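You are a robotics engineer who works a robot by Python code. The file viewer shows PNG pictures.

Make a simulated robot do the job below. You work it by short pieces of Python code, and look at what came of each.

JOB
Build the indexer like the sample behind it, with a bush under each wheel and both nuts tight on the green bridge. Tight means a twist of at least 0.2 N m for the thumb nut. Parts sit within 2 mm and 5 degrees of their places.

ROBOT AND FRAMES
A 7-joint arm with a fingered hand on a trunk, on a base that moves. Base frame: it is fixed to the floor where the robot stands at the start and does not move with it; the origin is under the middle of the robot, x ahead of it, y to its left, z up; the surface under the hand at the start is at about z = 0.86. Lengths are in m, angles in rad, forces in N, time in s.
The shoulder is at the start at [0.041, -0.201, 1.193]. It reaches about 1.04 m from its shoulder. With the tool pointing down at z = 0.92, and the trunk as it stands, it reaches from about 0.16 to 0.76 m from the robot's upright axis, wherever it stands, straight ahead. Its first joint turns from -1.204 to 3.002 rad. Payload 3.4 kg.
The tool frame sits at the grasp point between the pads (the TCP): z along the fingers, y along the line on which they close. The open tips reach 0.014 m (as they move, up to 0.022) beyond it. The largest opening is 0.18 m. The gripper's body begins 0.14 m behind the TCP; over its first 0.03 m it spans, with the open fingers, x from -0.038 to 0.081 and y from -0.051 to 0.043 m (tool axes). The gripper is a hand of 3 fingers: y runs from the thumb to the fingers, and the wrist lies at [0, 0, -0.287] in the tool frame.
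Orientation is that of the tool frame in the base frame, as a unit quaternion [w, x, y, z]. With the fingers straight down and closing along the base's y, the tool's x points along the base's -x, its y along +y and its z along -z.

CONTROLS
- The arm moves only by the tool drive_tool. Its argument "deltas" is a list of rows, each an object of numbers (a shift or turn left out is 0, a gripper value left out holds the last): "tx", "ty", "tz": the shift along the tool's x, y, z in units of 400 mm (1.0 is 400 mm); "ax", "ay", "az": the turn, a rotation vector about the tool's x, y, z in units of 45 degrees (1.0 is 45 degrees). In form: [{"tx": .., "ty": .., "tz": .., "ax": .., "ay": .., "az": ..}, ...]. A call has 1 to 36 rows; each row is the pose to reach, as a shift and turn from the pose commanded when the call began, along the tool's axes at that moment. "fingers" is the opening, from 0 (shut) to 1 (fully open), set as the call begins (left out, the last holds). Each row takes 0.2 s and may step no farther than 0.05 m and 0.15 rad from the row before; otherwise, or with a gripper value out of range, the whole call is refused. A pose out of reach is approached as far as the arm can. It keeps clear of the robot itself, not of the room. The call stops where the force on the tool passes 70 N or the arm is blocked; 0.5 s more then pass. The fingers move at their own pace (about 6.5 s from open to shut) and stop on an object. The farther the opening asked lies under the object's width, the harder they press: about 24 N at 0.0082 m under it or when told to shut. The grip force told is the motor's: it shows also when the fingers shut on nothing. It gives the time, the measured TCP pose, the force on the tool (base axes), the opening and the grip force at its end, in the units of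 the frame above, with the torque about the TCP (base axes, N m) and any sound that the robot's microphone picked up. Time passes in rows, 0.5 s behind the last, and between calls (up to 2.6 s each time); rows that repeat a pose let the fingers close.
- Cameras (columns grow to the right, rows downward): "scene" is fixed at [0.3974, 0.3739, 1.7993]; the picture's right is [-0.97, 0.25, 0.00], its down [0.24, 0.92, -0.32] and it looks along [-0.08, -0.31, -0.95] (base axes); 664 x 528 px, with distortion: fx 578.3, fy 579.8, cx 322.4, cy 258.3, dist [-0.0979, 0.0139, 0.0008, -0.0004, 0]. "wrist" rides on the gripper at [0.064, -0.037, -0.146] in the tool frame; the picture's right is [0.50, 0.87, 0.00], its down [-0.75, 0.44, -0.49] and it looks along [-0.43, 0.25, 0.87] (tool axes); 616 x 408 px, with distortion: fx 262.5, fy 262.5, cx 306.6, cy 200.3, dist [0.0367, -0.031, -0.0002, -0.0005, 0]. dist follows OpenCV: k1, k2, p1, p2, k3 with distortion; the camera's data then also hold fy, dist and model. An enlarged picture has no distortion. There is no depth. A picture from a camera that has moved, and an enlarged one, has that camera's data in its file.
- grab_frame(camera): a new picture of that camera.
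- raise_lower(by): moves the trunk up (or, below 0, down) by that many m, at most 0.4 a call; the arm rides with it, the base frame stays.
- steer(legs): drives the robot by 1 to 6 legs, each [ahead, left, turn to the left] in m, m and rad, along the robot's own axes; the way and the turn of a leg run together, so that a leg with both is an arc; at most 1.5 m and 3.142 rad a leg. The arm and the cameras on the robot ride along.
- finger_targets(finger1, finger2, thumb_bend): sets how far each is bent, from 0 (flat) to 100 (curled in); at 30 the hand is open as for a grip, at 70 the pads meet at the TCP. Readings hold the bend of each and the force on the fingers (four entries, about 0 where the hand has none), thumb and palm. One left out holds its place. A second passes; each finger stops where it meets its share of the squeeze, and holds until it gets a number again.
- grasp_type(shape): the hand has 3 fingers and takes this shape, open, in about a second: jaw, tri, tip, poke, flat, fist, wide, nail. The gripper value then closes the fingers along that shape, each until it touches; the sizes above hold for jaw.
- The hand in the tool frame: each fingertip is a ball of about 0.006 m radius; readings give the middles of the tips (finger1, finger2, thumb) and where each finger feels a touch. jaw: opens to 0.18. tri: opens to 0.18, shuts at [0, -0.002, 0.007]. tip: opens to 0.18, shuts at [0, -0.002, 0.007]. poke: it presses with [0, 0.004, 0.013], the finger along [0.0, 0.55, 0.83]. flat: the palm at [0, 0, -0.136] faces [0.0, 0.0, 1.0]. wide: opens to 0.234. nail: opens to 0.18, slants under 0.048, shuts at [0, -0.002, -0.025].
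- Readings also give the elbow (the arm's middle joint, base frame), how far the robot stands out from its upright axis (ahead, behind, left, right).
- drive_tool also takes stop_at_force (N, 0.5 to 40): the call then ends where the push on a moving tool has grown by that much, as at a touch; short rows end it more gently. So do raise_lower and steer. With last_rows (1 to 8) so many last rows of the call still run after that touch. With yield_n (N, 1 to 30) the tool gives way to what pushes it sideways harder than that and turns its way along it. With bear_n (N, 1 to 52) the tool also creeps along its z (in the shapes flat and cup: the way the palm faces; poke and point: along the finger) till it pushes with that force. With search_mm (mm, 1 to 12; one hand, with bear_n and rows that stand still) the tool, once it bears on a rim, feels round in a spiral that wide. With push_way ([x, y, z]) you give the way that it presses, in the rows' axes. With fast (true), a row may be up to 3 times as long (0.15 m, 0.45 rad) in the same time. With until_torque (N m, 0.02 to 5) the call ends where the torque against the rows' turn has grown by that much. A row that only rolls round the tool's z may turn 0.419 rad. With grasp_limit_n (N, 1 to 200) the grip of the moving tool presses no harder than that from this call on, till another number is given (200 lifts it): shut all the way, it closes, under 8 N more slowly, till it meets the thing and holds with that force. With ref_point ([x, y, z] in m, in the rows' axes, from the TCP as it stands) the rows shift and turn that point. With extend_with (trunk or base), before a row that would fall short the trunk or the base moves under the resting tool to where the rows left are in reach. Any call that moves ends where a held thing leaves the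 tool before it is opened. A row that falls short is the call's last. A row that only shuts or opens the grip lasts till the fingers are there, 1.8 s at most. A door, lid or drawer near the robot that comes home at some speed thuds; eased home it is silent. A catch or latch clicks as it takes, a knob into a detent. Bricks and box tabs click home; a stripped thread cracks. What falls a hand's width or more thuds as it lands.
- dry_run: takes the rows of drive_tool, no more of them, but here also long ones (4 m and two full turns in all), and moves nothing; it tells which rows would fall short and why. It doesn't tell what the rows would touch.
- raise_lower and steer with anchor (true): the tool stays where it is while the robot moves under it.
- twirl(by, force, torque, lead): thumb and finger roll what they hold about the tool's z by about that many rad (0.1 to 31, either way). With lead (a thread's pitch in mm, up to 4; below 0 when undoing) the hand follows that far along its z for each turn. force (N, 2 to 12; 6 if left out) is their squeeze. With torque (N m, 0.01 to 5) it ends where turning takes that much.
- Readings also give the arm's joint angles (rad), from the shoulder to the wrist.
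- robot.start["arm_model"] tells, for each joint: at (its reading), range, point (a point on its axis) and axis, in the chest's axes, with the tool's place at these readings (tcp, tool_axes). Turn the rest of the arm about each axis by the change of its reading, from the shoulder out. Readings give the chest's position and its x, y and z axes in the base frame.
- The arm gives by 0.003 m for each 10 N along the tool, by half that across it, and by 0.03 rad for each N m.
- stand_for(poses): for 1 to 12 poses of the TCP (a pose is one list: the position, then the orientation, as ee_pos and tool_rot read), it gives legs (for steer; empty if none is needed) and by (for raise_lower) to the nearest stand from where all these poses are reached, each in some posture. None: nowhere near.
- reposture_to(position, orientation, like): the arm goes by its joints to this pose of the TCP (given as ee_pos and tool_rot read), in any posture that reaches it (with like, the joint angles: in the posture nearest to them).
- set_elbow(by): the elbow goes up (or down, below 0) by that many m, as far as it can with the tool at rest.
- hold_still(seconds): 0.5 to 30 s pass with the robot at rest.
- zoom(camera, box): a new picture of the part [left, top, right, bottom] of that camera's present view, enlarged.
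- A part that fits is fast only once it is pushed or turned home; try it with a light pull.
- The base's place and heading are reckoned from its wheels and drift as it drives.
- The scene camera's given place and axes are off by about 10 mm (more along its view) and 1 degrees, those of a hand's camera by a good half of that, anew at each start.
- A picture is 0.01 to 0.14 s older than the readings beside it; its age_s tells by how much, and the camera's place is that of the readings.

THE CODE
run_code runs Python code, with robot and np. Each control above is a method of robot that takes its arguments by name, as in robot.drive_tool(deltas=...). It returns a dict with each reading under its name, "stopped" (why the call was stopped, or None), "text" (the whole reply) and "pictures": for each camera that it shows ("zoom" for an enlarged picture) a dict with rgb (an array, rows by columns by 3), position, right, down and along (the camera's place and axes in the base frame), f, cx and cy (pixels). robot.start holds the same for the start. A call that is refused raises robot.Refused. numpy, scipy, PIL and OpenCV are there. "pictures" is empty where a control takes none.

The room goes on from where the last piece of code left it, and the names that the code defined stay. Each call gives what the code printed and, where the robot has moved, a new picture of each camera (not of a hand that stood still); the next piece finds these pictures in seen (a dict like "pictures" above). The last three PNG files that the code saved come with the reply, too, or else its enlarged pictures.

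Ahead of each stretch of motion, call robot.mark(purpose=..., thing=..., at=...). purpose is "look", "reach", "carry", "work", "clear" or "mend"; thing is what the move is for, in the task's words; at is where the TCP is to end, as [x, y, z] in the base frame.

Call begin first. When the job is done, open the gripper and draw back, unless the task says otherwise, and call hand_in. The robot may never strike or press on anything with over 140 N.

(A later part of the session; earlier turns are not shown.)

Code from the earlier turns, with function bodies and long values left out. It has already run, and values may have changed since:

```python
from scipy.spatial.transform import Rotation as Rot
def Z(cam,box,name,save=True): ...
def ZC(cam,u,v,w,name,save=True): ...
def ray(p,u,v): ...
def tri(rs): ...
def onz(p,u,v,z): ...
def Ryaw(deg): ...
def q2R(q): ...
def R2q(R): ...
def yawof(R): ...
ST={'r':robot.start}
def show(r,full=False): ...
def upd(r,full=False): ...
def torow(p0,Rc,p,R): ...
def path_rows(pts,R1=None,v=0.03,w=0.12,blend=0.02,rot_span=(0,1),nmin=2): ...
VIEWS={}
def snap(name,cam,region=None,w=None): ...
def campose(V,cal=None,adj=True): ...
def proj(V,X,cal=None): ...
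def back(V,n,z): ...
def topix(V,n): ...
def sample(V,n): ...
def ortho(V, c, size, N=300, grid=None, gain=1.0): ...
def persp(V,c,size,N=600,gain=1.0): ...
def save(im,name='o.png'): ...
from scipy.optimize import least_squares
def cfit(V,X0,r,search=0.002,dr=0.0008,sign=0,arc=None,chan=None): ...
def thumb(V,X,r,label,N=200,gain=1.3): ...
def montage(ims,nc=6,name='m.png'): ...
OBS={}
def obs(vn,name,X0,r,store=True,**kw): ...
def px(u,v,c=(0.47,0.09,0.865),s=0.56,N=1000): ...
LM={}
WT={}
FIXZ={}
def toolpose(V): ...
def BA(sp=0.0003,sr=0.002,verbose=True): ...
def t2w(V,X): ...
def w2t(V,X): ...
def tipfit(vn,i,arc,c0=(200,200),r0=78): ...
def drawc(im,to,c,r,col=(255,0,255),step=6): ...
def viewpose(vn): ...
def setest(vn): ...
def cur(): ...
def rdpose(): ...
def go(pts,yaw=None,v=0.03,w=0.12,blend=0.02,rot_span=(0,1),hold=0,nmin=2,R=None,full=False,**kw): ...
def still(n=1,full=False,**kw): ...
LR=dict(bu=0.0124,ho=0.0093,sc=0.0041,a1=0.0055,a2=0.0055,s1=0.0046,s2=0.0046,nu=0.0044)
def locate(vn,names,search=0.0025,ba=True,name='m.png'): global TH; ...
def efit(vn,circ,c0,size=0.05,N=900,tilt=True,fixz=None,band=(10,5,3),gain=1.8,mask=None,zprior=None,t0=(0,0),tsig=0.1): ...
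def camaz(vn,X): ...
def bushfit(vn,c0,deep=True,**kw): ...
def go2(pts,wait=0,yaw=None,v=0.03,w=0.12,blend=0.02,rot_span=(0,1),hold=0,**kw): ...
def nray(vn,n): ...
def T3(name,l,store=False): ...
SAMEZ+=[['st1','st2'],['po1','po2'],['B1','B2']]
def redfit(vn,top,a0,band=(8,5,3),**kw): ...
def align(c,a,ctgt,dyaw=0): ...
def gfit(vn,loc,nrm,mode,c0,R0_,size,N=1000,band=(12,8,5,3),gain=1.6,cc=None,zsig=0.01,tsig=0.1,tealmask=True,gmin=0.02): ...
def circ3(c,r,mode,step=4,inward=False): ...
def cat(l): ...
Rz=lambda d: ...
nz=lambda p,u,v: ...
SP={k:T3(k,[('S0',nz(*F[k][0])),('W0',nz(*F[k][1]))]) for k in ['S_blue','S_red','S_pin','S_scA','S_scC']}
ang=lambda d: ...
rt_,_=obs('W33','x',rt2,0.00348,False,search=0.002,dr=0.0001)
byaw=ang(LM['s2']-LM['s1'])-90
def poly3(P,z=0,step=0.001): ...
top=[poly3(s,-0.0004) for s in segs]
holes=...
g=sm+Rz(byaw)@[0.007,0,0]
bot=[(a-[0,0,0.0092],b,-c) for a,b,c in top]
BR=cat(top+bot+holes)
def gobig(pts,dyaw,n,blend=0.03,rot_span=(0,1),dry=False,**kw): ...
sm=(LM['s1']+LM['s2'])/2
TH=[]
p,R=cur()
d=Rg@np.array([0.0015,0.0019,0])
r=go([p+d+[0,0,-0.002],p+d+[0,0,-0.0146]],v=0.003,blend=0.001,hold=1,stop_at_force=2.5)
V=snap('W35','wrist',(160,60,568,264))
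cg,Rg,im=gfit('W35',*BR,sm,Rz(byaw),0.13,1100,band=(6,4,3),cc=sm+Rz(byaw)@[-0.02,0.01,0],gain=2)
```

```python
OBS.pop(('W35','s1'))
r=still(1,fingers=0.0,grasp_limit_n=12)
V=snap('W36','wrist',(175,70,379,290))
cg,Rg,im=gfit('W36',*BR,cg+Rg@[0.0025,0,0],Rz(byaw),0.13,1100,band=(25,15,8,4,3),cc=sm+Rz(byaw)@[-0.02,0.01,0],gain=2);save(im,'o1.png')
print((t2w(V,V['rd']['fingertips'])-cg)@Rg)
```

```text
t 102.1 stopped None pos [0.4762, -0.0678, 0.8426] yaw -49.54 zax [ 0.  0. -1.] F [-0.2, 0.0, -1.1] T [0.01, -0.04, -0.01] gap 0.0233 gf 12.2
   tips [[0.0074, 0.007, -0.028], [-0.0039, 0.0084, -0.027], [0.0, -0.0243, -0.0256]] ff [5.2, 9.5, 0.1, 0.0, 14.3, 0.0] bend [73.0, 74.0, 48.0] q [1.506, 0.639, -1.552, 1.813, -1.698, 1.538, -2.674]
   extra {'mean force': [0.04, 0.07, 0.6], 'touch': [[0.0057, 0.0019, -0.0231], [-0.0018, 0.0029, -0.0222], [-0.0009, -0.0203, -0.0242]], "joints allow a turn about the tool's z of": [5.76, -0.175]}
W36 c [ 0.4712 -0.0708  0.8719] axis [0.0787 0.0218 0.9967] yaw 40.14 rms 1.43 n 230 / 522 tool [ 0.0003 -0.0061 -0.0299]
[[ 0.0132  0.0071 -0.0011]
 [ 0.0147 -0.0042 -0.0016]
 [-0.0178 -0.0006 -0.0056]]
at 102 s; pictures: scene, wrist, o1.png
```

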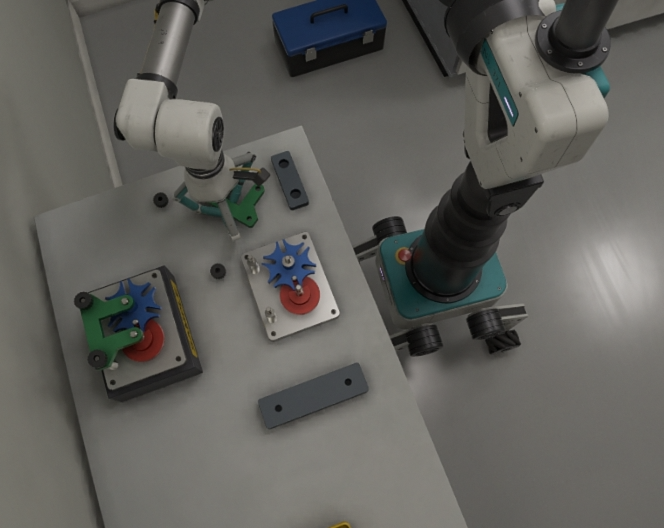

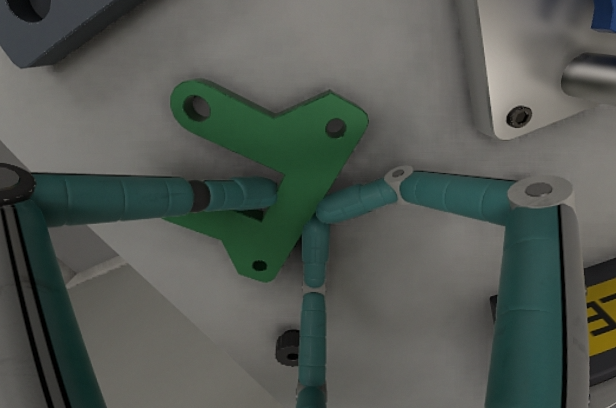

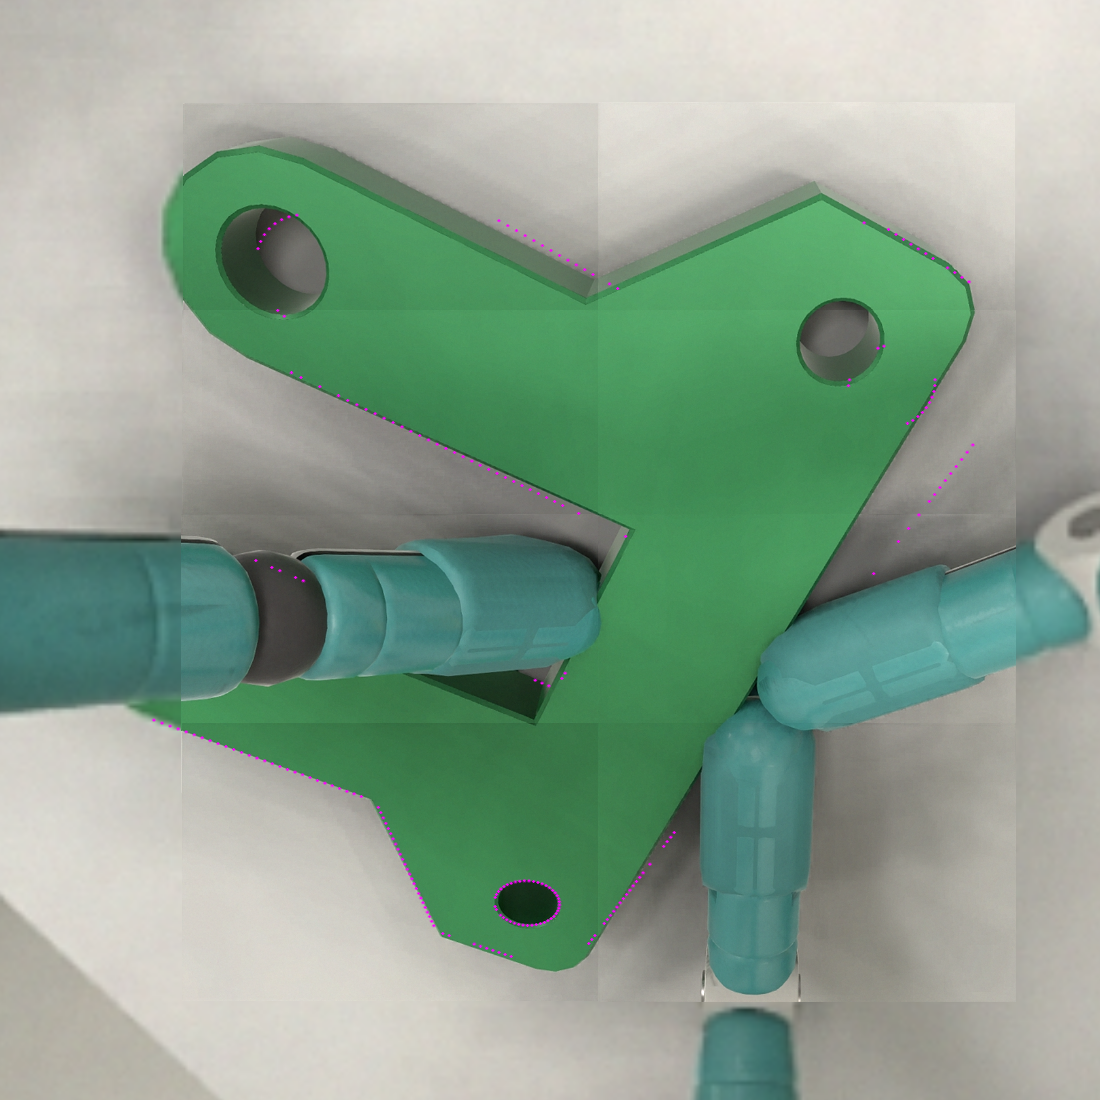

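```python
HL=dict(s1=[0,-0.045,0],s2=[0,0.045,0],a1=[-0.0561,-0.026,0],a2=[-0.0561,0.026,0],n1=[-0.0106,-0.0154,0],n2=[-0.0106,0.0154,0],w2=[-0.0258,0.0366,0])
def pnp(vn,fr,pts,c0,R0_):
    V=VIEWS[vn];L=np.array([HL[k] for k in pts]);n=np.array([fr(*uv) for uv in pts.values()])
    s=least_squares(lambda a:np.r_[(proj(V,a[:3]+L@(Rot.from_rotvec(a[3:]).as_matrix()@R0_).T)-n).ravel()*1000,a[3:5]*10],np.r_[c0,0,0,0])
    return s.x[:3],Rot.from_rotvec(s.x[3:]).as_matrix()@R0_
cc=sm+Rz(byaw)@[-0.02,0.01,0];_,to,fr=persp('W36',cc,0.13,1100)
c0,R0_=pnp('W36',fr,dict(a2=(272,262),s2=(840,341),s1=(527,903),n2=(634,529),n1=(537,723)),sm,Rz(byaw))
cg,Rg,im=gfit('W36',*BR,c0,R0_,0.13,1100,band=(8,4,3),cc=cc,gain=2);save(im,'o1.png')
print((t2w(V,V['rd']['fingertips'])-cg)@Rg);print((t2w(V,V['rd']['touch'])-cg)@Rg)
def intool(vn,c,R): p,Rt=viewpose(vn);return Rt.T@(c-p),Rt.T@R
def fromtool(vn,h): p,Rt=viewpose(vn);return p+Rt@h[0],Rt@h[1]
HG=intool('W36',cg,Rg)
```

```text
W36 c [ 0.4678 -0.0724  0.8715] axis [ 0.0006 -0.0006  1.    ] yaw 44.31 rms 0.95 n 372 / 510 tool [ 0.0012 -0.0097 -0.0294]
[[ 0.017   0.0051 -0.0014]
 [ 0.0177 -0.0063 -0.0023]
 [-0.0147 -0.0002 -0.0039]]
[[ 0.0119  0.0037 -0.0063]
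 [ 0.0124 -0.0038 -0.0072]
 [-0.0107 -0.0014 -0.0053]]
at 102 s; pictures: o1.png
```

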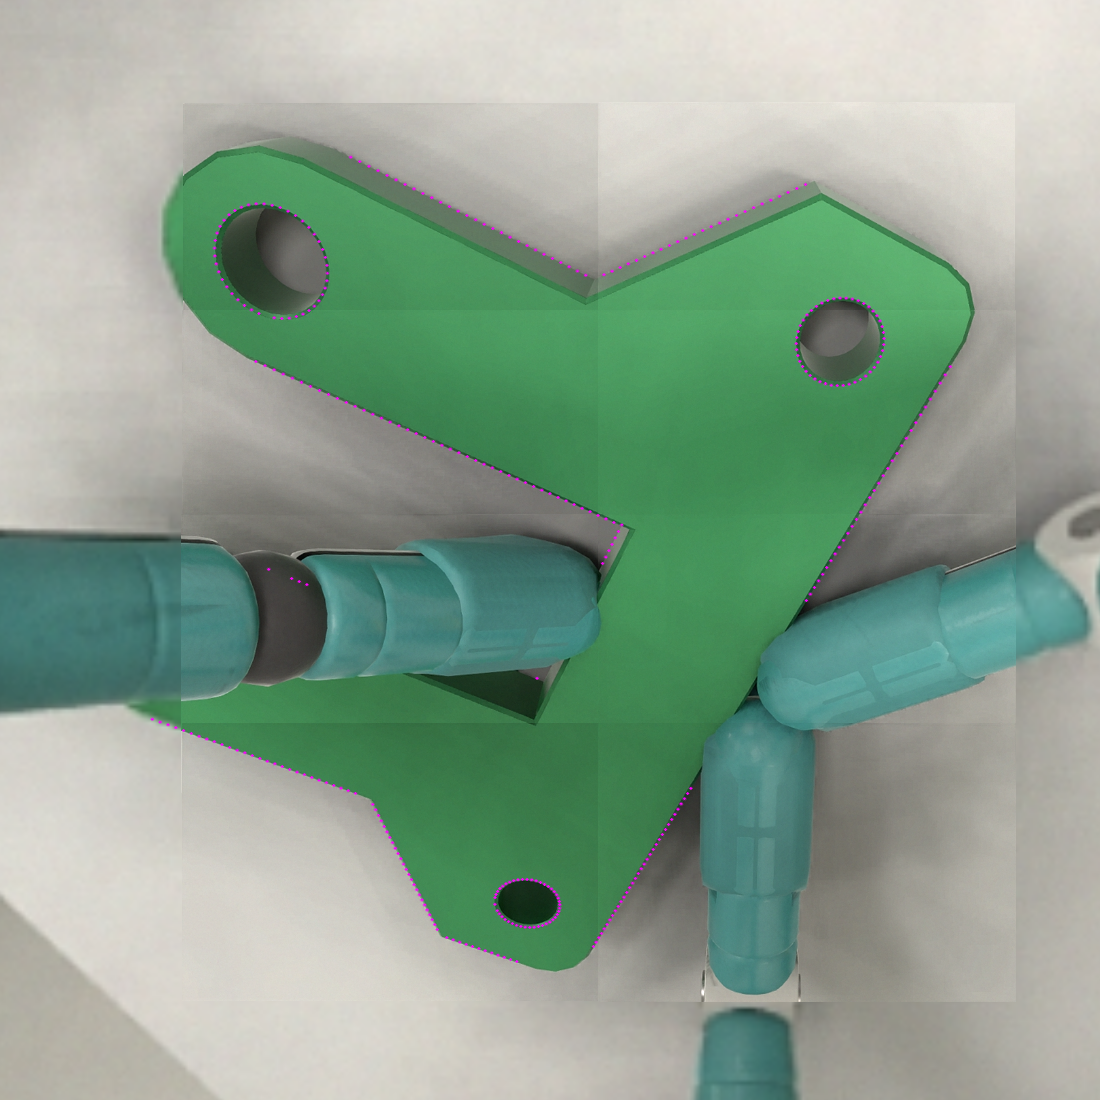

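```python
stm=(LM['st1']+LM['st2'])/2
p,R=cur();robot.mark(purpose='carry',thing='green bridge',at=[stm[0]+0.0097,stm[1]+0.001,0.896])
r=go([p+[0,0,0.014]],v=0.005)
V=snap('W37','wrist',(165,70,379,290))
cg,Rg=fromtool('W37',HG)
cg,Rg,im=gfit('W37',*BR,cg,Rg,0.13,1100,band=(30,20,12,8,4,3),cc=cg+Rg@[-0.02,0.01,0],gain=2);save(im,'o1.png')
if 'touch' in r: print((t2w(V,V['rd']['fingertips'])-cg)@Rg);print((t2w(V,[t for t in V['rd']['touch'] if t])-cg)@Rg)
```

```text
t 103.3 stopped None pos [0.4754, -0.0665, 0.8555] yaw -49.54 zax [ 0.  0. -1.] F [-0.2, -0.6, -1.9] T [0.0, -0.05, 0.0] gap 0.0231 gf 11.7
   tips [[0.0093, 0.0071, -0.0274], [-0.0037, 0.0074, -0.0256], [0.0, -0.0243, -0.0256]] ff [5.4, 11.0, 0.0, 0.1, 16.5, 0.0] bend [73.0, 74.0, 48.0] q [1.525, 0.641, -1.538, 1.819, -1.677, 1.557, -2.67]
   extra {'touch': [[0.0072, 0.0013, -0.0229], [-0.0034, 0.0022, -0.0215], [0.0002, -0.0205, -0.0253]], "joints allow a turn about the tool's z of": [5.76, -0.175]}
W37 c [ 0.4681 -0.0742  0.885 ] axis [0.0131 0.0289 0.9995] yaw 43.35 rms 0.85 n 366 / 510 tool [ 0.001  -0.0103 -0.029 ]
[[ 0.0178  0.0074 -0.001 ]
 [ 0.0175 -0.0055 -0.0029]
 [-0.0139 -0.0002 -0.0039]]
[[ 0.0121  0.0057 -0.0057]
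 [ 0.0125 -0.0049 -0.0072]
 [-0.0101 -0.0002 -0.0041]]
at 103 s; pictures: scene, wrist, o1.png
```

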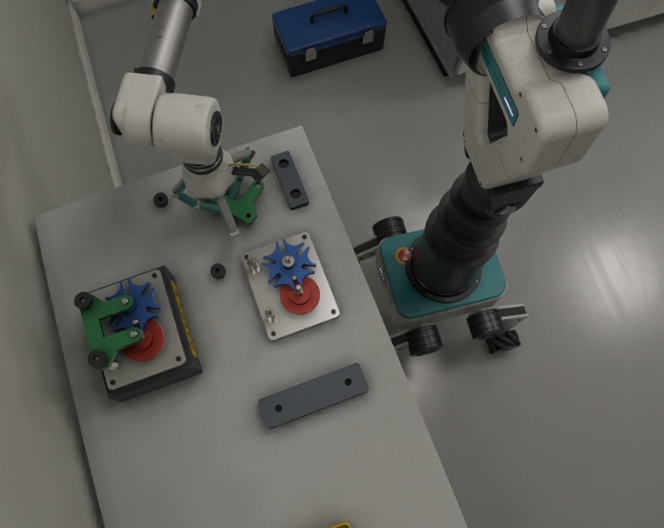

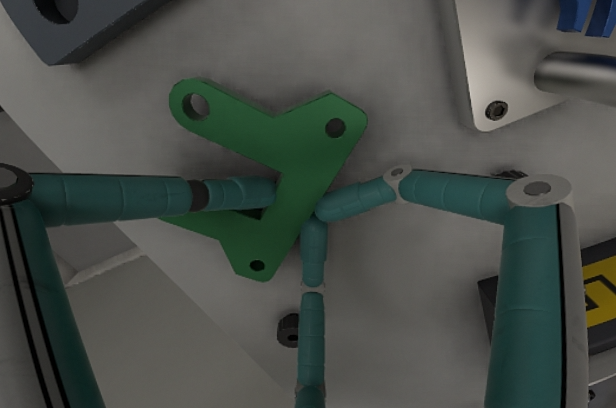

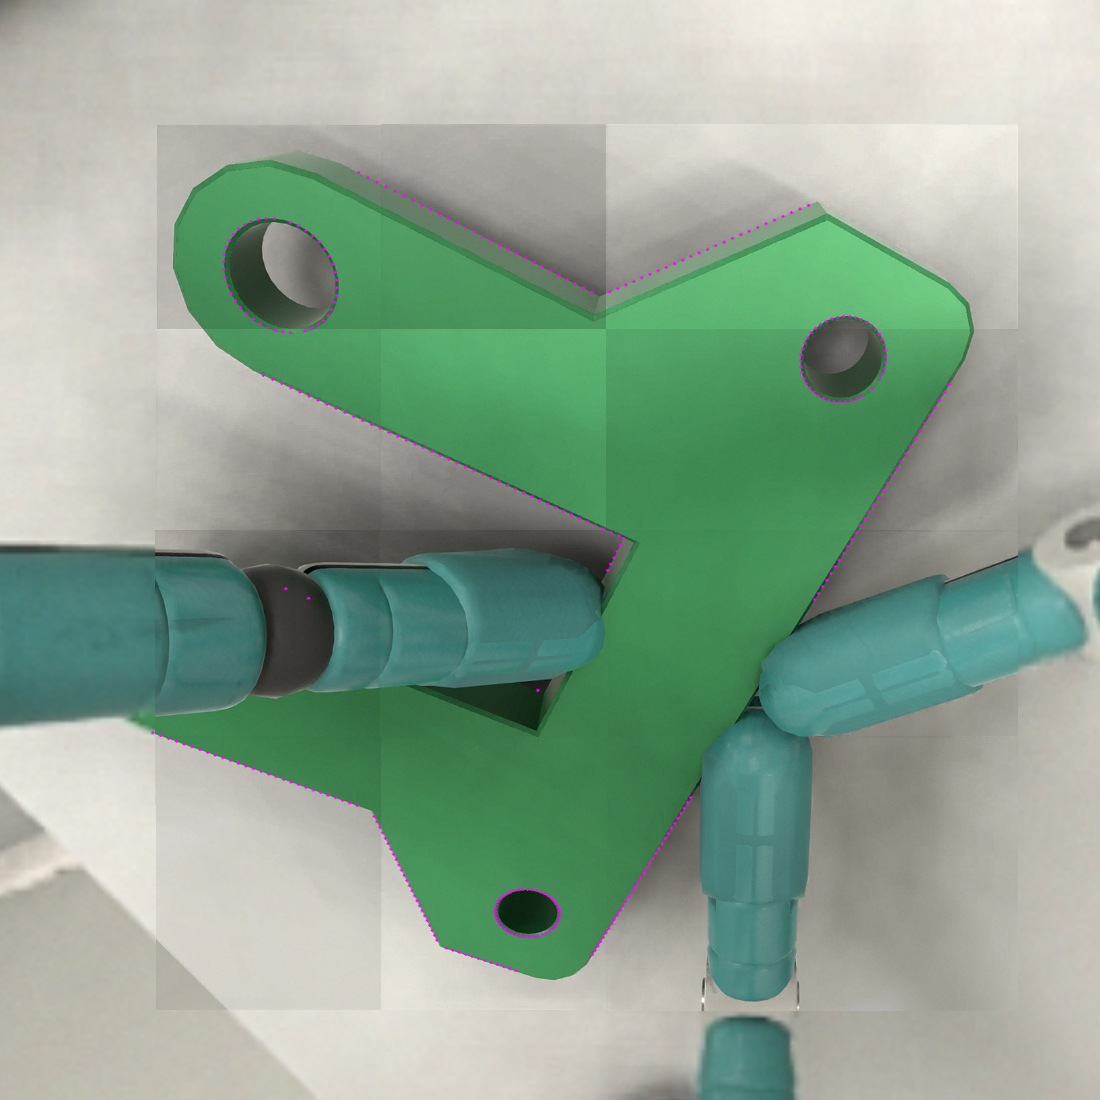

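```python
HG=intool('W37',cg,Rg)
def place(h,c,Robj):
    Rt=Robj@h[1].T;return np.array(c)-Rt@h[0],Rt
tyaw=(ang(LM['st2']-LM['st1'])*2+ang(LM['RT']-LM['BT']))/3-90
am=(LM['RT']+LM['BT'])/2;print(tyaw,stm,am+Rz(tyaw)@[0.0561,0,0],(LM['po1']+LM['po2'])/2)
pt,Rt=place(HG,[stm[0],stm[1],0.955],Rz(tyaw))
p,R=cur()
r=go([[p[0],p[1],pt[2]+0.014],pt+[0,0,0.014],pt],R=Rt,v=0.014,blend=0.04,rot_span=(0.05,0.9))
V=snap('W38','wrist')
cg,Rg=fromtool('W38',HG)
cg,Rg,im=gfit('W38',*BR,cg,Rg,0.13,1100,band=(20,12,8,4,3),cc=cg+Rg@[-0.02,0.01,0],gain=1.6);save(im,'o1.png')
```

```text
6.409461638727294 [0.442  0.099  0.9378] [0.4424 0.0998 0.9311] [0.4421 0.0991 0.9154]
t 108.8 stopped None pos [0.4525, 0.0985, 0.926] yaw -86.35 zax [ 0.0362  0.0181 -0.9992] F [0.0, 0.2, -1.8] T [0.0, -0.04, 0.02] gap 0.0237 gf 11.9
   tips [[0.0093, 0.0071, -0.0274], [-0.0055, 0.0066, -0.0262], [-0.0006, -0.0234, -0.0257]] ff [6.3, 10.1, 0.0, 0.0, 16.3, 0.0] bend [73.0, 74.0, 48.0] q [1.628, 0.234, -1.494, 1.669, -1.613, 1.625, -1.772]
   extra {'touch': [[0.0074, 0.0009, -0.0231], [-0.0037, 0.0026, -0.022], [0.0003, -0.0208, -0.0247]], "joints allow a turn about the tool's z of": [4.887, -1.222]}
W38 c [0.4409 0.1003 0.9545] axis [0.0249 0.0344 0.9991] yaw 6.92 rms 0.78 n 369 / 510 tool [ 0.0011 -0.0101 -0.0291]
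at 109 s; pictures: scene, wrist, o1.png
```

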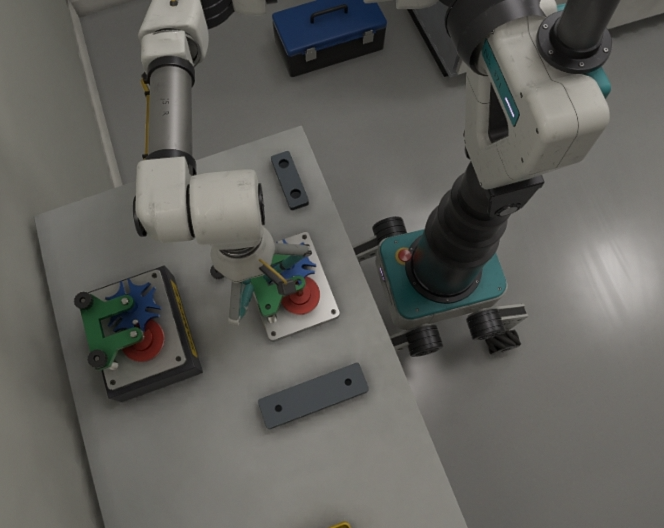

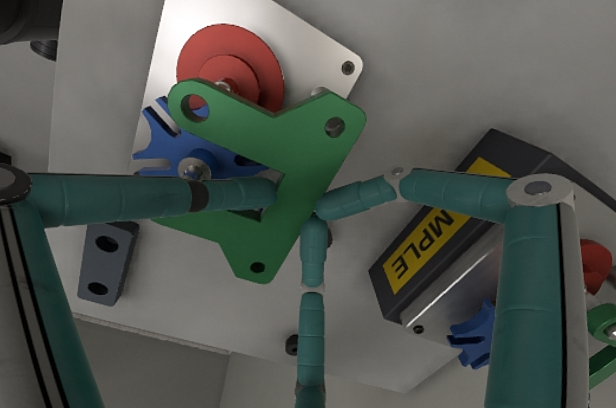

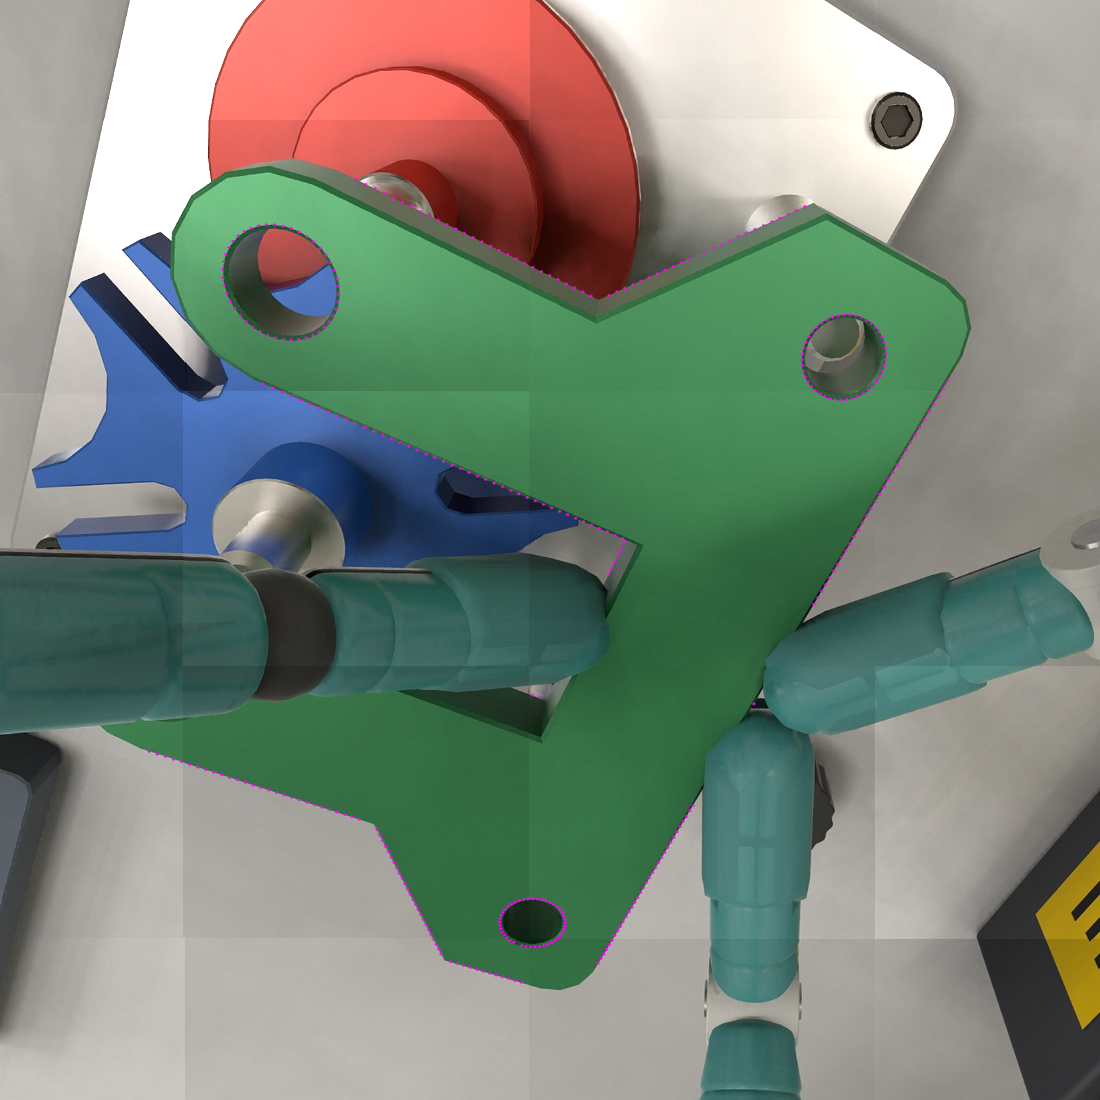

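```python
LM['disc']=LM['RT']+[0,-0.0001,-0.0423];LR['disc']=0.0329;LM['hub']=LM['BT']+[0,0,-0.0168];LR['hub']=0.0099;LM['scS']=SP['S_scA'].copy()
TH=[]
obs('S28','disc',LM['disc'],0.0329,search=0.001,dr=0.0001)
for vn in('S34','W33'): obs(vn,'hub',LM['hub'],0.0099,search=0.001,dr=0.0001)
for vn in('S0','W0','W1'): obs(vn,'scS',LM['scS'],0.0041,search=0.0015,dr=0.0001);WT[(vn,'scS')]=0.0003
FIXZ['disc']=(LM['disc'][2],0.0003);montage(TH,6,'m1.png')
TH=[];az=camaz('W38',LM['st2']);obs('W38','st2',LM['st2'],0.0031,search=0.003,dr=0.0001);t1=TH
locate('W38',['scD','disc','hub','scS'],name='m0.png',search=0.003);montage(TH+t1,6,'m0.png')
cg,Rg=fromtool('W38',HG)
cg,Rg,im=gfit('W38',*BR,cg,Rg,0.13,1100,band=(20,12,8,4,3),cc=cg+Rg@[-0.02,0.01,0],gain=1.6)
def holeerr(cg,Rg):
    for k,l in [('s1','st1'),('s2','st2'),('a1','BT'),('a2','RT')]: print(k,(cg+Rg@(np.array(HL[k])-[0,0,0.01])-LM[l])*1e3)
holeerr(cg,Rg)
```

```text
S28 disc [0.3837 0.1196 0.8888] r 33.00 e 0.05 ok 0.99
S34 hub [0.3896 0.0673 0.9143] r 9.90 e 0.10 ok 0.93
W33 hub [0.3893 0.0677 0.9143] r 10.07 e 0.07 ok 0.86
S0 scS [0.6014 0.0458 0.937 ] r 4.16 e 0.03 ok 1.00
W0 scS [0.6016 0.0463 0.937 ] r 4.21 e 0.07 ok 0.94
W1 scS [0.6021 0.0468 0.937 ] r 4.23 e 0.09 ok 0.91
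W38 st2 [0.4379 0.1446 0.9378] r 3.01 e 0.11 ok 0.68
W38 scD [0.4398 0.1703 0.8775] r 4.20 e 0.02 ok 1.00
W38 disc [0.3832 0.1202 0.8888] r 32.96 e 0.08 ok 0.88
W38 hub [0.389  0.0681 0.9143] r 10.06 e 0.07 ok 0.75
W38 scS [0.6013 0.0466 0.937 ] r 4.24 e 0.10 ok 0.83
cost 78.6626775167289 n 635 wrist [-1.1311 -3.1814  0.2221 -7.0312  5.0502 -6.3531] +- [0.241  0.2814 0.4183 1.0148 1.094  1.1234]
scene [ -3.1133   4.5642  -3.8999  13.6311 -10.3157  -0.7709]
big ('W38', 'st2') [-2.817  -1.1741]
est W38 [0.4523 0.0999 0.9256] yaw -86.29 [ 0.0381  0.0181 -0.9991]
W38 c [0.441  0.0998 0.9542] axis [0.0221 0.0349 0.9991] yaw 6.95 rms 0.76 n 368 / 510 tool [ 0.001  -0.0101 -0.0289]
s1 [-0.8262  0.3516  7.8941]
s2 [-2.0572  0.1415  5.0146]
a1 [-1.2353 -0.7993 15.4979]
a2 [-1.7699 -1.151  13.8396]
at 109 s; pictures: m1.png, m0.png
```

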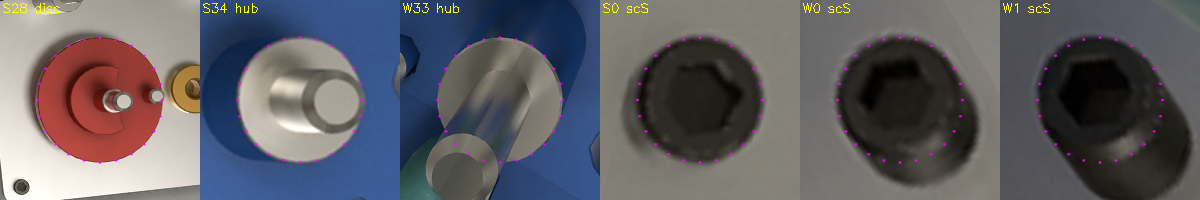

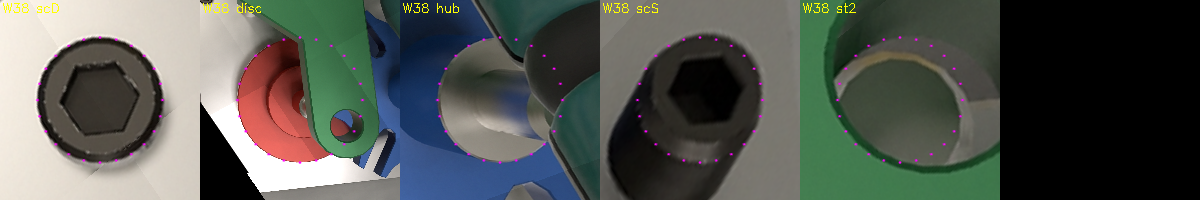

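```python
OBS.pop(('W38','st2'));TH=[];az=camaz('W38',LM['disc']);print(az)
obs('W38','disc',LM['disc'],0.033,search=0.0006,dr=0.0,arc=[(az+60,az+175)],store=False)
obs('W38','disc',LM['disc']+[0,0,0.0004],0.03262,search=0.0006,dr=0.0,arc=[(az-70,az+170)],sign=-1,store=False)
BA(0.0006,0.002,False);setest('W38')
cg,Rg,im=gfit('W38',*BR,cg,Rg,0.13,1100,band=(8,4,3),cc=cg+Rg@[-0.02,0.01,0],gain=1.6);holeerr(cg,Rg)
for k in('RT','BT','st1','st2','po1','po2','B1','B2'):print(k,LM[k])
im,to,fr=persp('W38',LM['st2'],0.014,500,2);drawc(im,to,LM['st2'],0.0031);drawc(im,to,LM['st2']-[0,0,0.0008],0.004)
im2,to,fr=persp('W38',LM['hub'],0.026,500,1.3);drawc(im2,to,LM['hub'],0.01)
im3,to,fr=persp('W38',LM['disc'],0.075,1000,1.3);drawc(im3,to,LM['disc'],0.033,(0,255,255))
montage([im,im2],2);save(im3)
```

```text
63.73164013614572
W38 disc [0.3838 0.1197 0.8888] r 32.98 e 0.05 ok 0.87
W38 disc [0.3836 0.1197 0.8892] r 32.38 e 0.08 ok 0.89
cost 69.68654691956519 n 633 wrist [-0.9331 -3.0688  0.1964 -6.4907  4.1776 -6.8394] +- [0.2436 0.2828 0.4171 1.019  1.1037 1.1262]
scene [ -2.1726   4.0082  -3.7029  13.0995 -11.2886  -0.5412]
est W38 [0.4525 0.0999 0.926 ] yaw -86.37 [ 0.0361  0.018  -0.9992]
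W38 c [0.4413 0.0998 0.9547] axis [0.0239 0.0343 0.9991] yaw 6.90 rms 0.80 n 370 / 510 tool [ 0.001 -0.01  -0.029]
s1 [-0.4734  0.4301  8.4131]
s2 [-1.1987  0.2471  5.6134]
a1 [-0.9012 -0.6605 16.0224]
a2 [-1.3883 -1.006  14.4017]
RT [0.3837 0.1195 0.931 ]
BT [0.3895 0.0676 0.931 ]
st1 [0.447  0.0544 0.9377]
st2 [0.4369 0.1439 0.9377]
po1 [0.4469 0.0541 0.9153]
po2 [0.4372 0.1442 0.9153]
B1 [0.3894 0.0671 0.8829]
B2 [0.3837 0.1192 0.8829]
at 109 s; pictures: m.png, o.png
```

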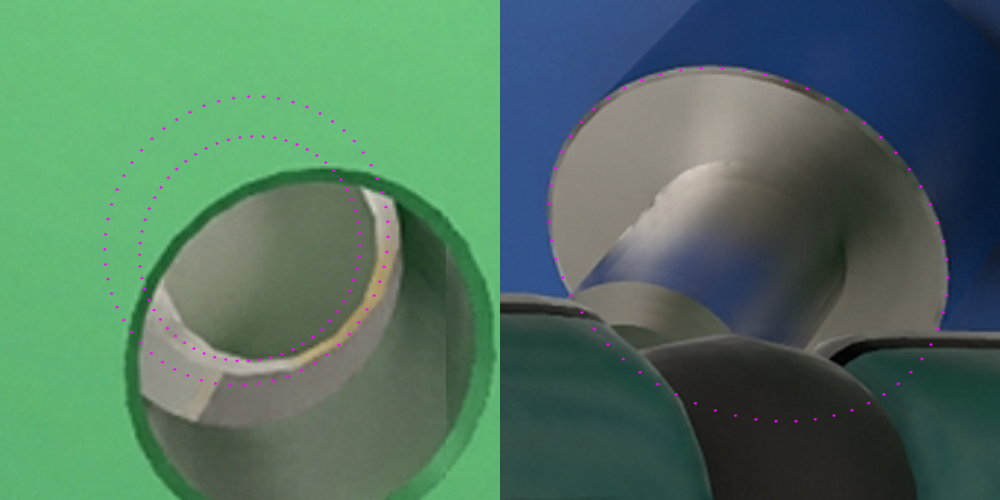

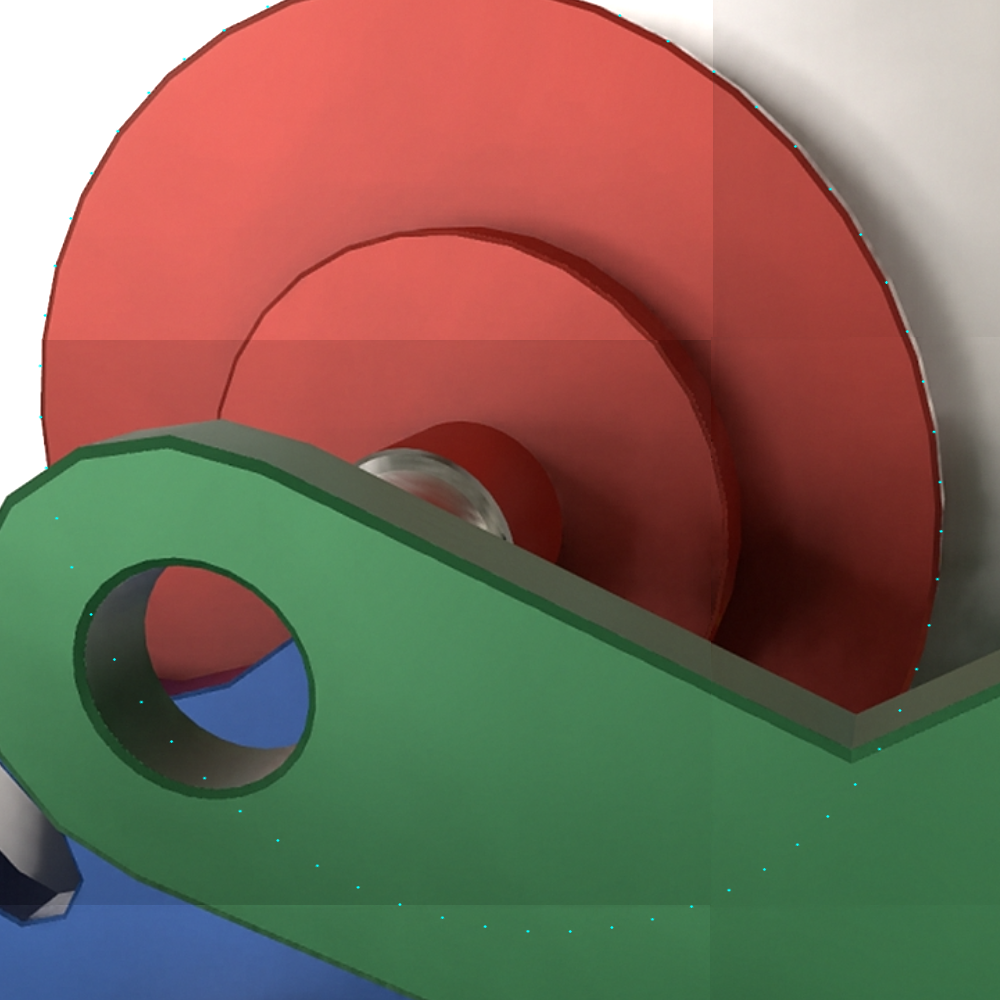

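```python
LM['st1'][:2]=(LM['st1'][:2]+LM['po1'][:2])/2;LM['st2'][:2]=LM['po2'][:2]
HG=intool('W38',cg,Rg)
pt,Rt=place(HG,[0.4421,0.0993,0.9497],Rz(6.25))
r=go([pt],R=Rt,v=0.002,w=0.015)
V=snap('W39','wrist',(160,20,379,292));snap('W39','wrist',(370,295,470,360))
locate('W39',['scD','disc','hub','scS'],name='m0.png',search=0.003)
cg,Rg=fromtool('W39',HG)
cg,Rg,im=gfit('W39',*BR,cg,Rg,0.13,1100,band=(16,8,4,3),cc=cg+Rg@[-0.02,0.01,0],gain=1.6);save(im)
def holeerr(cg,Rg):
    for k,l in [('s1',np.r_[LM['po1'][:2],0.9377]),('s2',np.r_[LM['po2'][:2],0.9377]),('a1',LM['BT']),('a2',LM['RT'])]: print(k,(cg+Rg@(np.array(HL[k])-[0,0,0.01])-l)*1e3)
holeerr(cg,Rg)
```

```text
t 110.1 stopped None pos [0.4531, 0.0991, 0.9216] yaw -87.16 zax [ 0.0595  0.0509 -0.9969] F [-0.3, 0.5, -0.7] T [-0.01, -0.01, -0.01] gap 0.0237 gf 11.7
   tips [[0.0093, 0.0071, -0.0274], [-0.0055, 0.0066, -0.0262], [-0.0006, -0.0234, -0.0257]] ff [6.3, 10.1, 0.0, 0.0, 16.5, 0.0] bend [73.0, 74.0, 48.0] q [1.618, 0.258, -1.491, 1.705, -1.642, 1.592, -1.749]
   extra {'touch': [[0.0073, 0.0005, -0.0227], [-0.0029, 0.0016, -0.0214], [0.0002, -0.0215, -0.0249]], "joints allow a turn about the tool's z of": [4.887, -1.222]}
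W39 scD [0.4402 0.1699 0.8774] r 4.20 e 0.02 ok 1.00
W39 disc [0.3835 0.1199 0.8888] r 32.92 e 0.08 ok 0.85
W39 hub [0.3891 0.0681 0.9147] r 10.00 e 0.09 ok 0.77
W39 scS [0.6009 0.046  0.9376] r 4.32 e 0.11 ok 0.88
cost 70.3907268917194 n 647 wrist [-0.9023 -3.0376  0.2157 -6.3743  4.0834 -6.987 ] +- [0.2349 0.2808 0.4085 1.0016 1.0781 1.1122]
scene [ -1.7784   4.006   -3.5621  13.083  -11.6758  -0.4403]
est W39 [0.4539 0.0996 0.9216] yaw -87.09 [ 0.0613  0.0488 -0.9969]
W39 c [0.4422 0.0987 0.9498] axis [0.0029 0.0034 1.    ] yaw 6.18 rms 0.86 n 371 / 510 tool [ 0.001  -0.01   -0.0289]
s1 [ 0.0648 -0.1864  2.2424]
s2 [ 0.1401 -0.7481  1.968 ]
a1 [-0.2703 -0.8157  9.0568]
a2 [-0.0852 -1.0596  8.8952]
at 110 s; pictures: scene, wrist, m0.png, o.png
```

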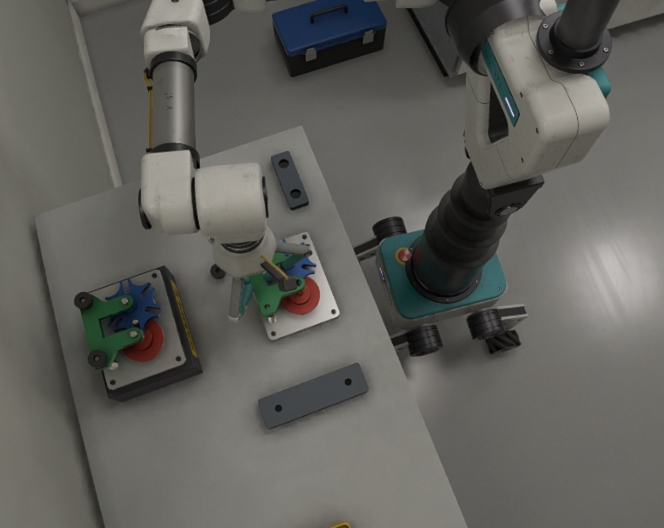

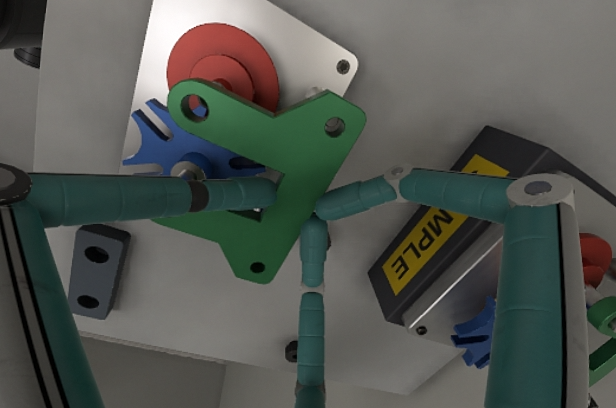

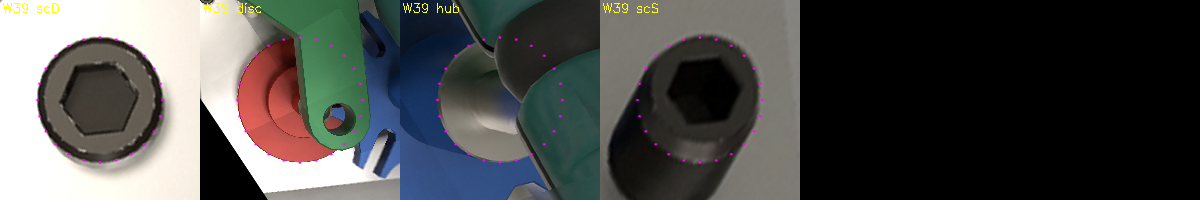

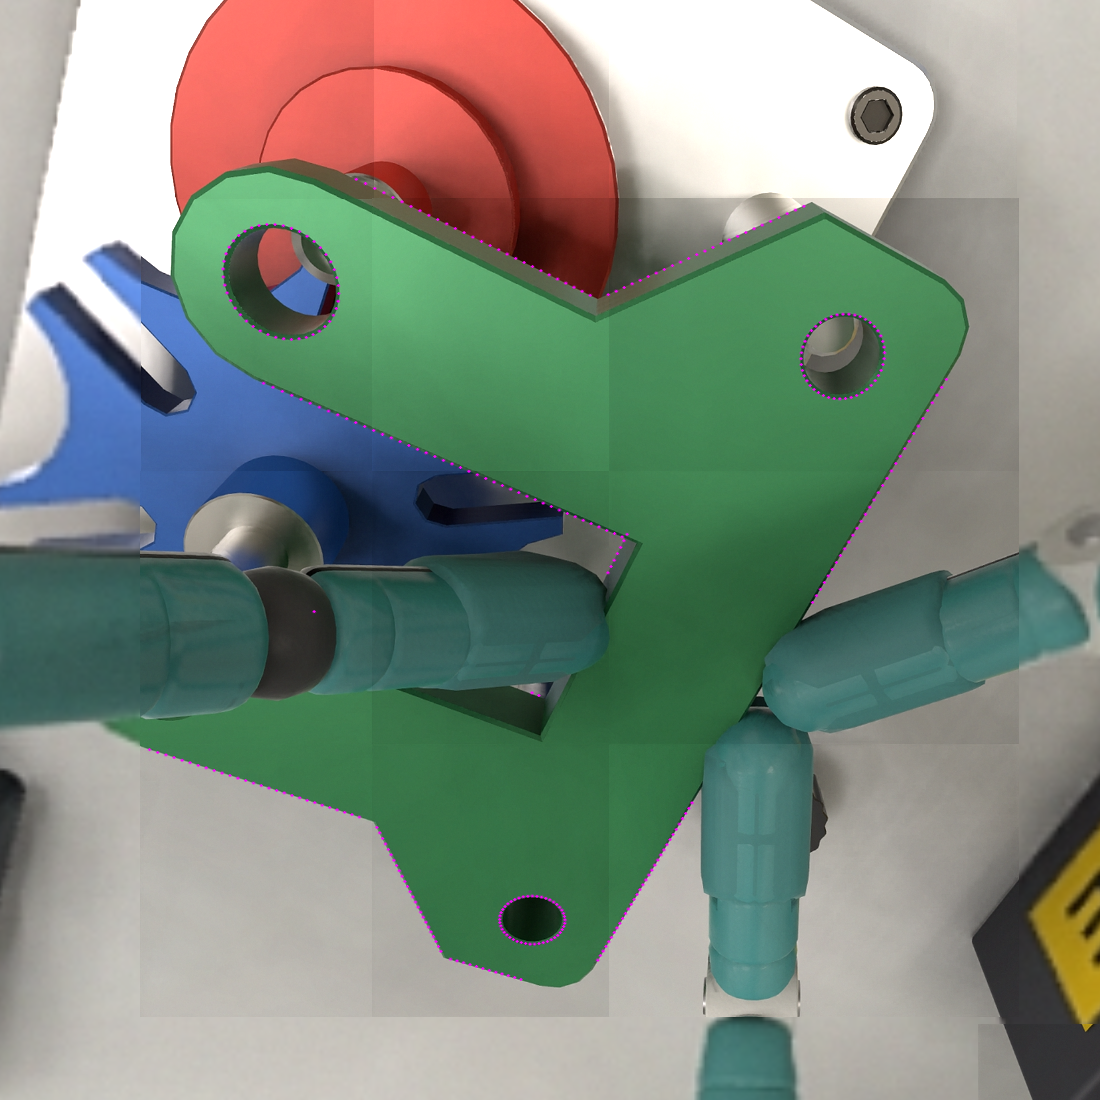

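```python
HG=intool('W39',cg,Rg)
p,R=cur();d=np.array([0,0.0006,0])
r=go([p+d+[0,0,-0.001],p+d+[0,0,-0.0252]],v=0.0024,blend=0.0005,hold=1,stop_at_force=3.5)
V=snap('W40','wrist',(100,20,400,292));snap('W40','wrist',(380,310,480,375))
locate('W40',['scD','disc','scS'],name='m0.png',search=0.003)
cg,Rg=fromtool('W40',HG)
cg,Rg,im=gfit('W40',*BR,cg,Rg,0.13,1100,band=(16,8,4,3),cc=cg+Rg@[-0.02,0.01,0],gain=1.6);save(im)
holeerr(cg,Rg)
```

```text
t 113.4 stopped None pos [0.4549, 0.1004, 0.8965] yaw -87.16 zax [ 0.0595  0.0509 -0.9969] F [-1.3, 0.2, 0.0] T [0.01, -0.07, 0.01] gap 0.0238 gf 11.4
   tips [[0.0093, 0.0071, -0.0274], [-0.0055, 0.0066, -0.0262], [-0.0006, -0.0234, -0.0257]] ff [6.3, 10.0, 0.1, 0.0, 17.0, 0.0] bend [73.0, 74.0, 48.0] q [1.587, 0.258, -1.517, 1.703, -1.676, 1.562, -1.751]
   extra {'touch': [[0.0083, 0.0016, -0.0222], [-0.0028, 0.0016, -0.0218], [0.0005, -0.021, -0.0256]], "joints allow a turn about the tool's z of": [4.887, -1.222]}
W40 scD [0.4404 0.17   0.8774] r 4.18 e 0.02 ok 1.00
W40 disc [0.3842 0.1199 0.8888] r 32.76 e 0.08 ok 0.88
W40 scS [0.5995 0.0477 0.9377] r 4.24 e 0.12 ok 0.76
cost 72.11211116426009 n 659 wrist [-0.9644 -3.052   0.1799 -6.5121  4.2928 -6.8243] +- [0.2289 0.2792 0.4041 0.9932 1.0648 1.105 ]
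scene [ -2.1374   4.3652  -3.6425  13.4373 -11.3225  -0.5503]
est W40 [0.4543 0.1007 0.8972] yaw -87.10 [ 0.0619  0.0497 -0.9968]
W40 c [0.4426 0.0997 0.9256] axis [0.0164 0.0038 0.9999] yaw 6.21 rms 0.80 n 346 / 510 tool [ 0.001  -0.0099 -0.029 ]
s1 [  0.3307   0.7886 -22.0187]
s2 [  0.3565   0.2062 -22.1973]
a1 [ -0.0073   0.1231 -14.416 ]
a2 [  0.1465  -0.1269 -14.5208]
at 113 s; pictures: scene, wrist, m0.png, o.png
```

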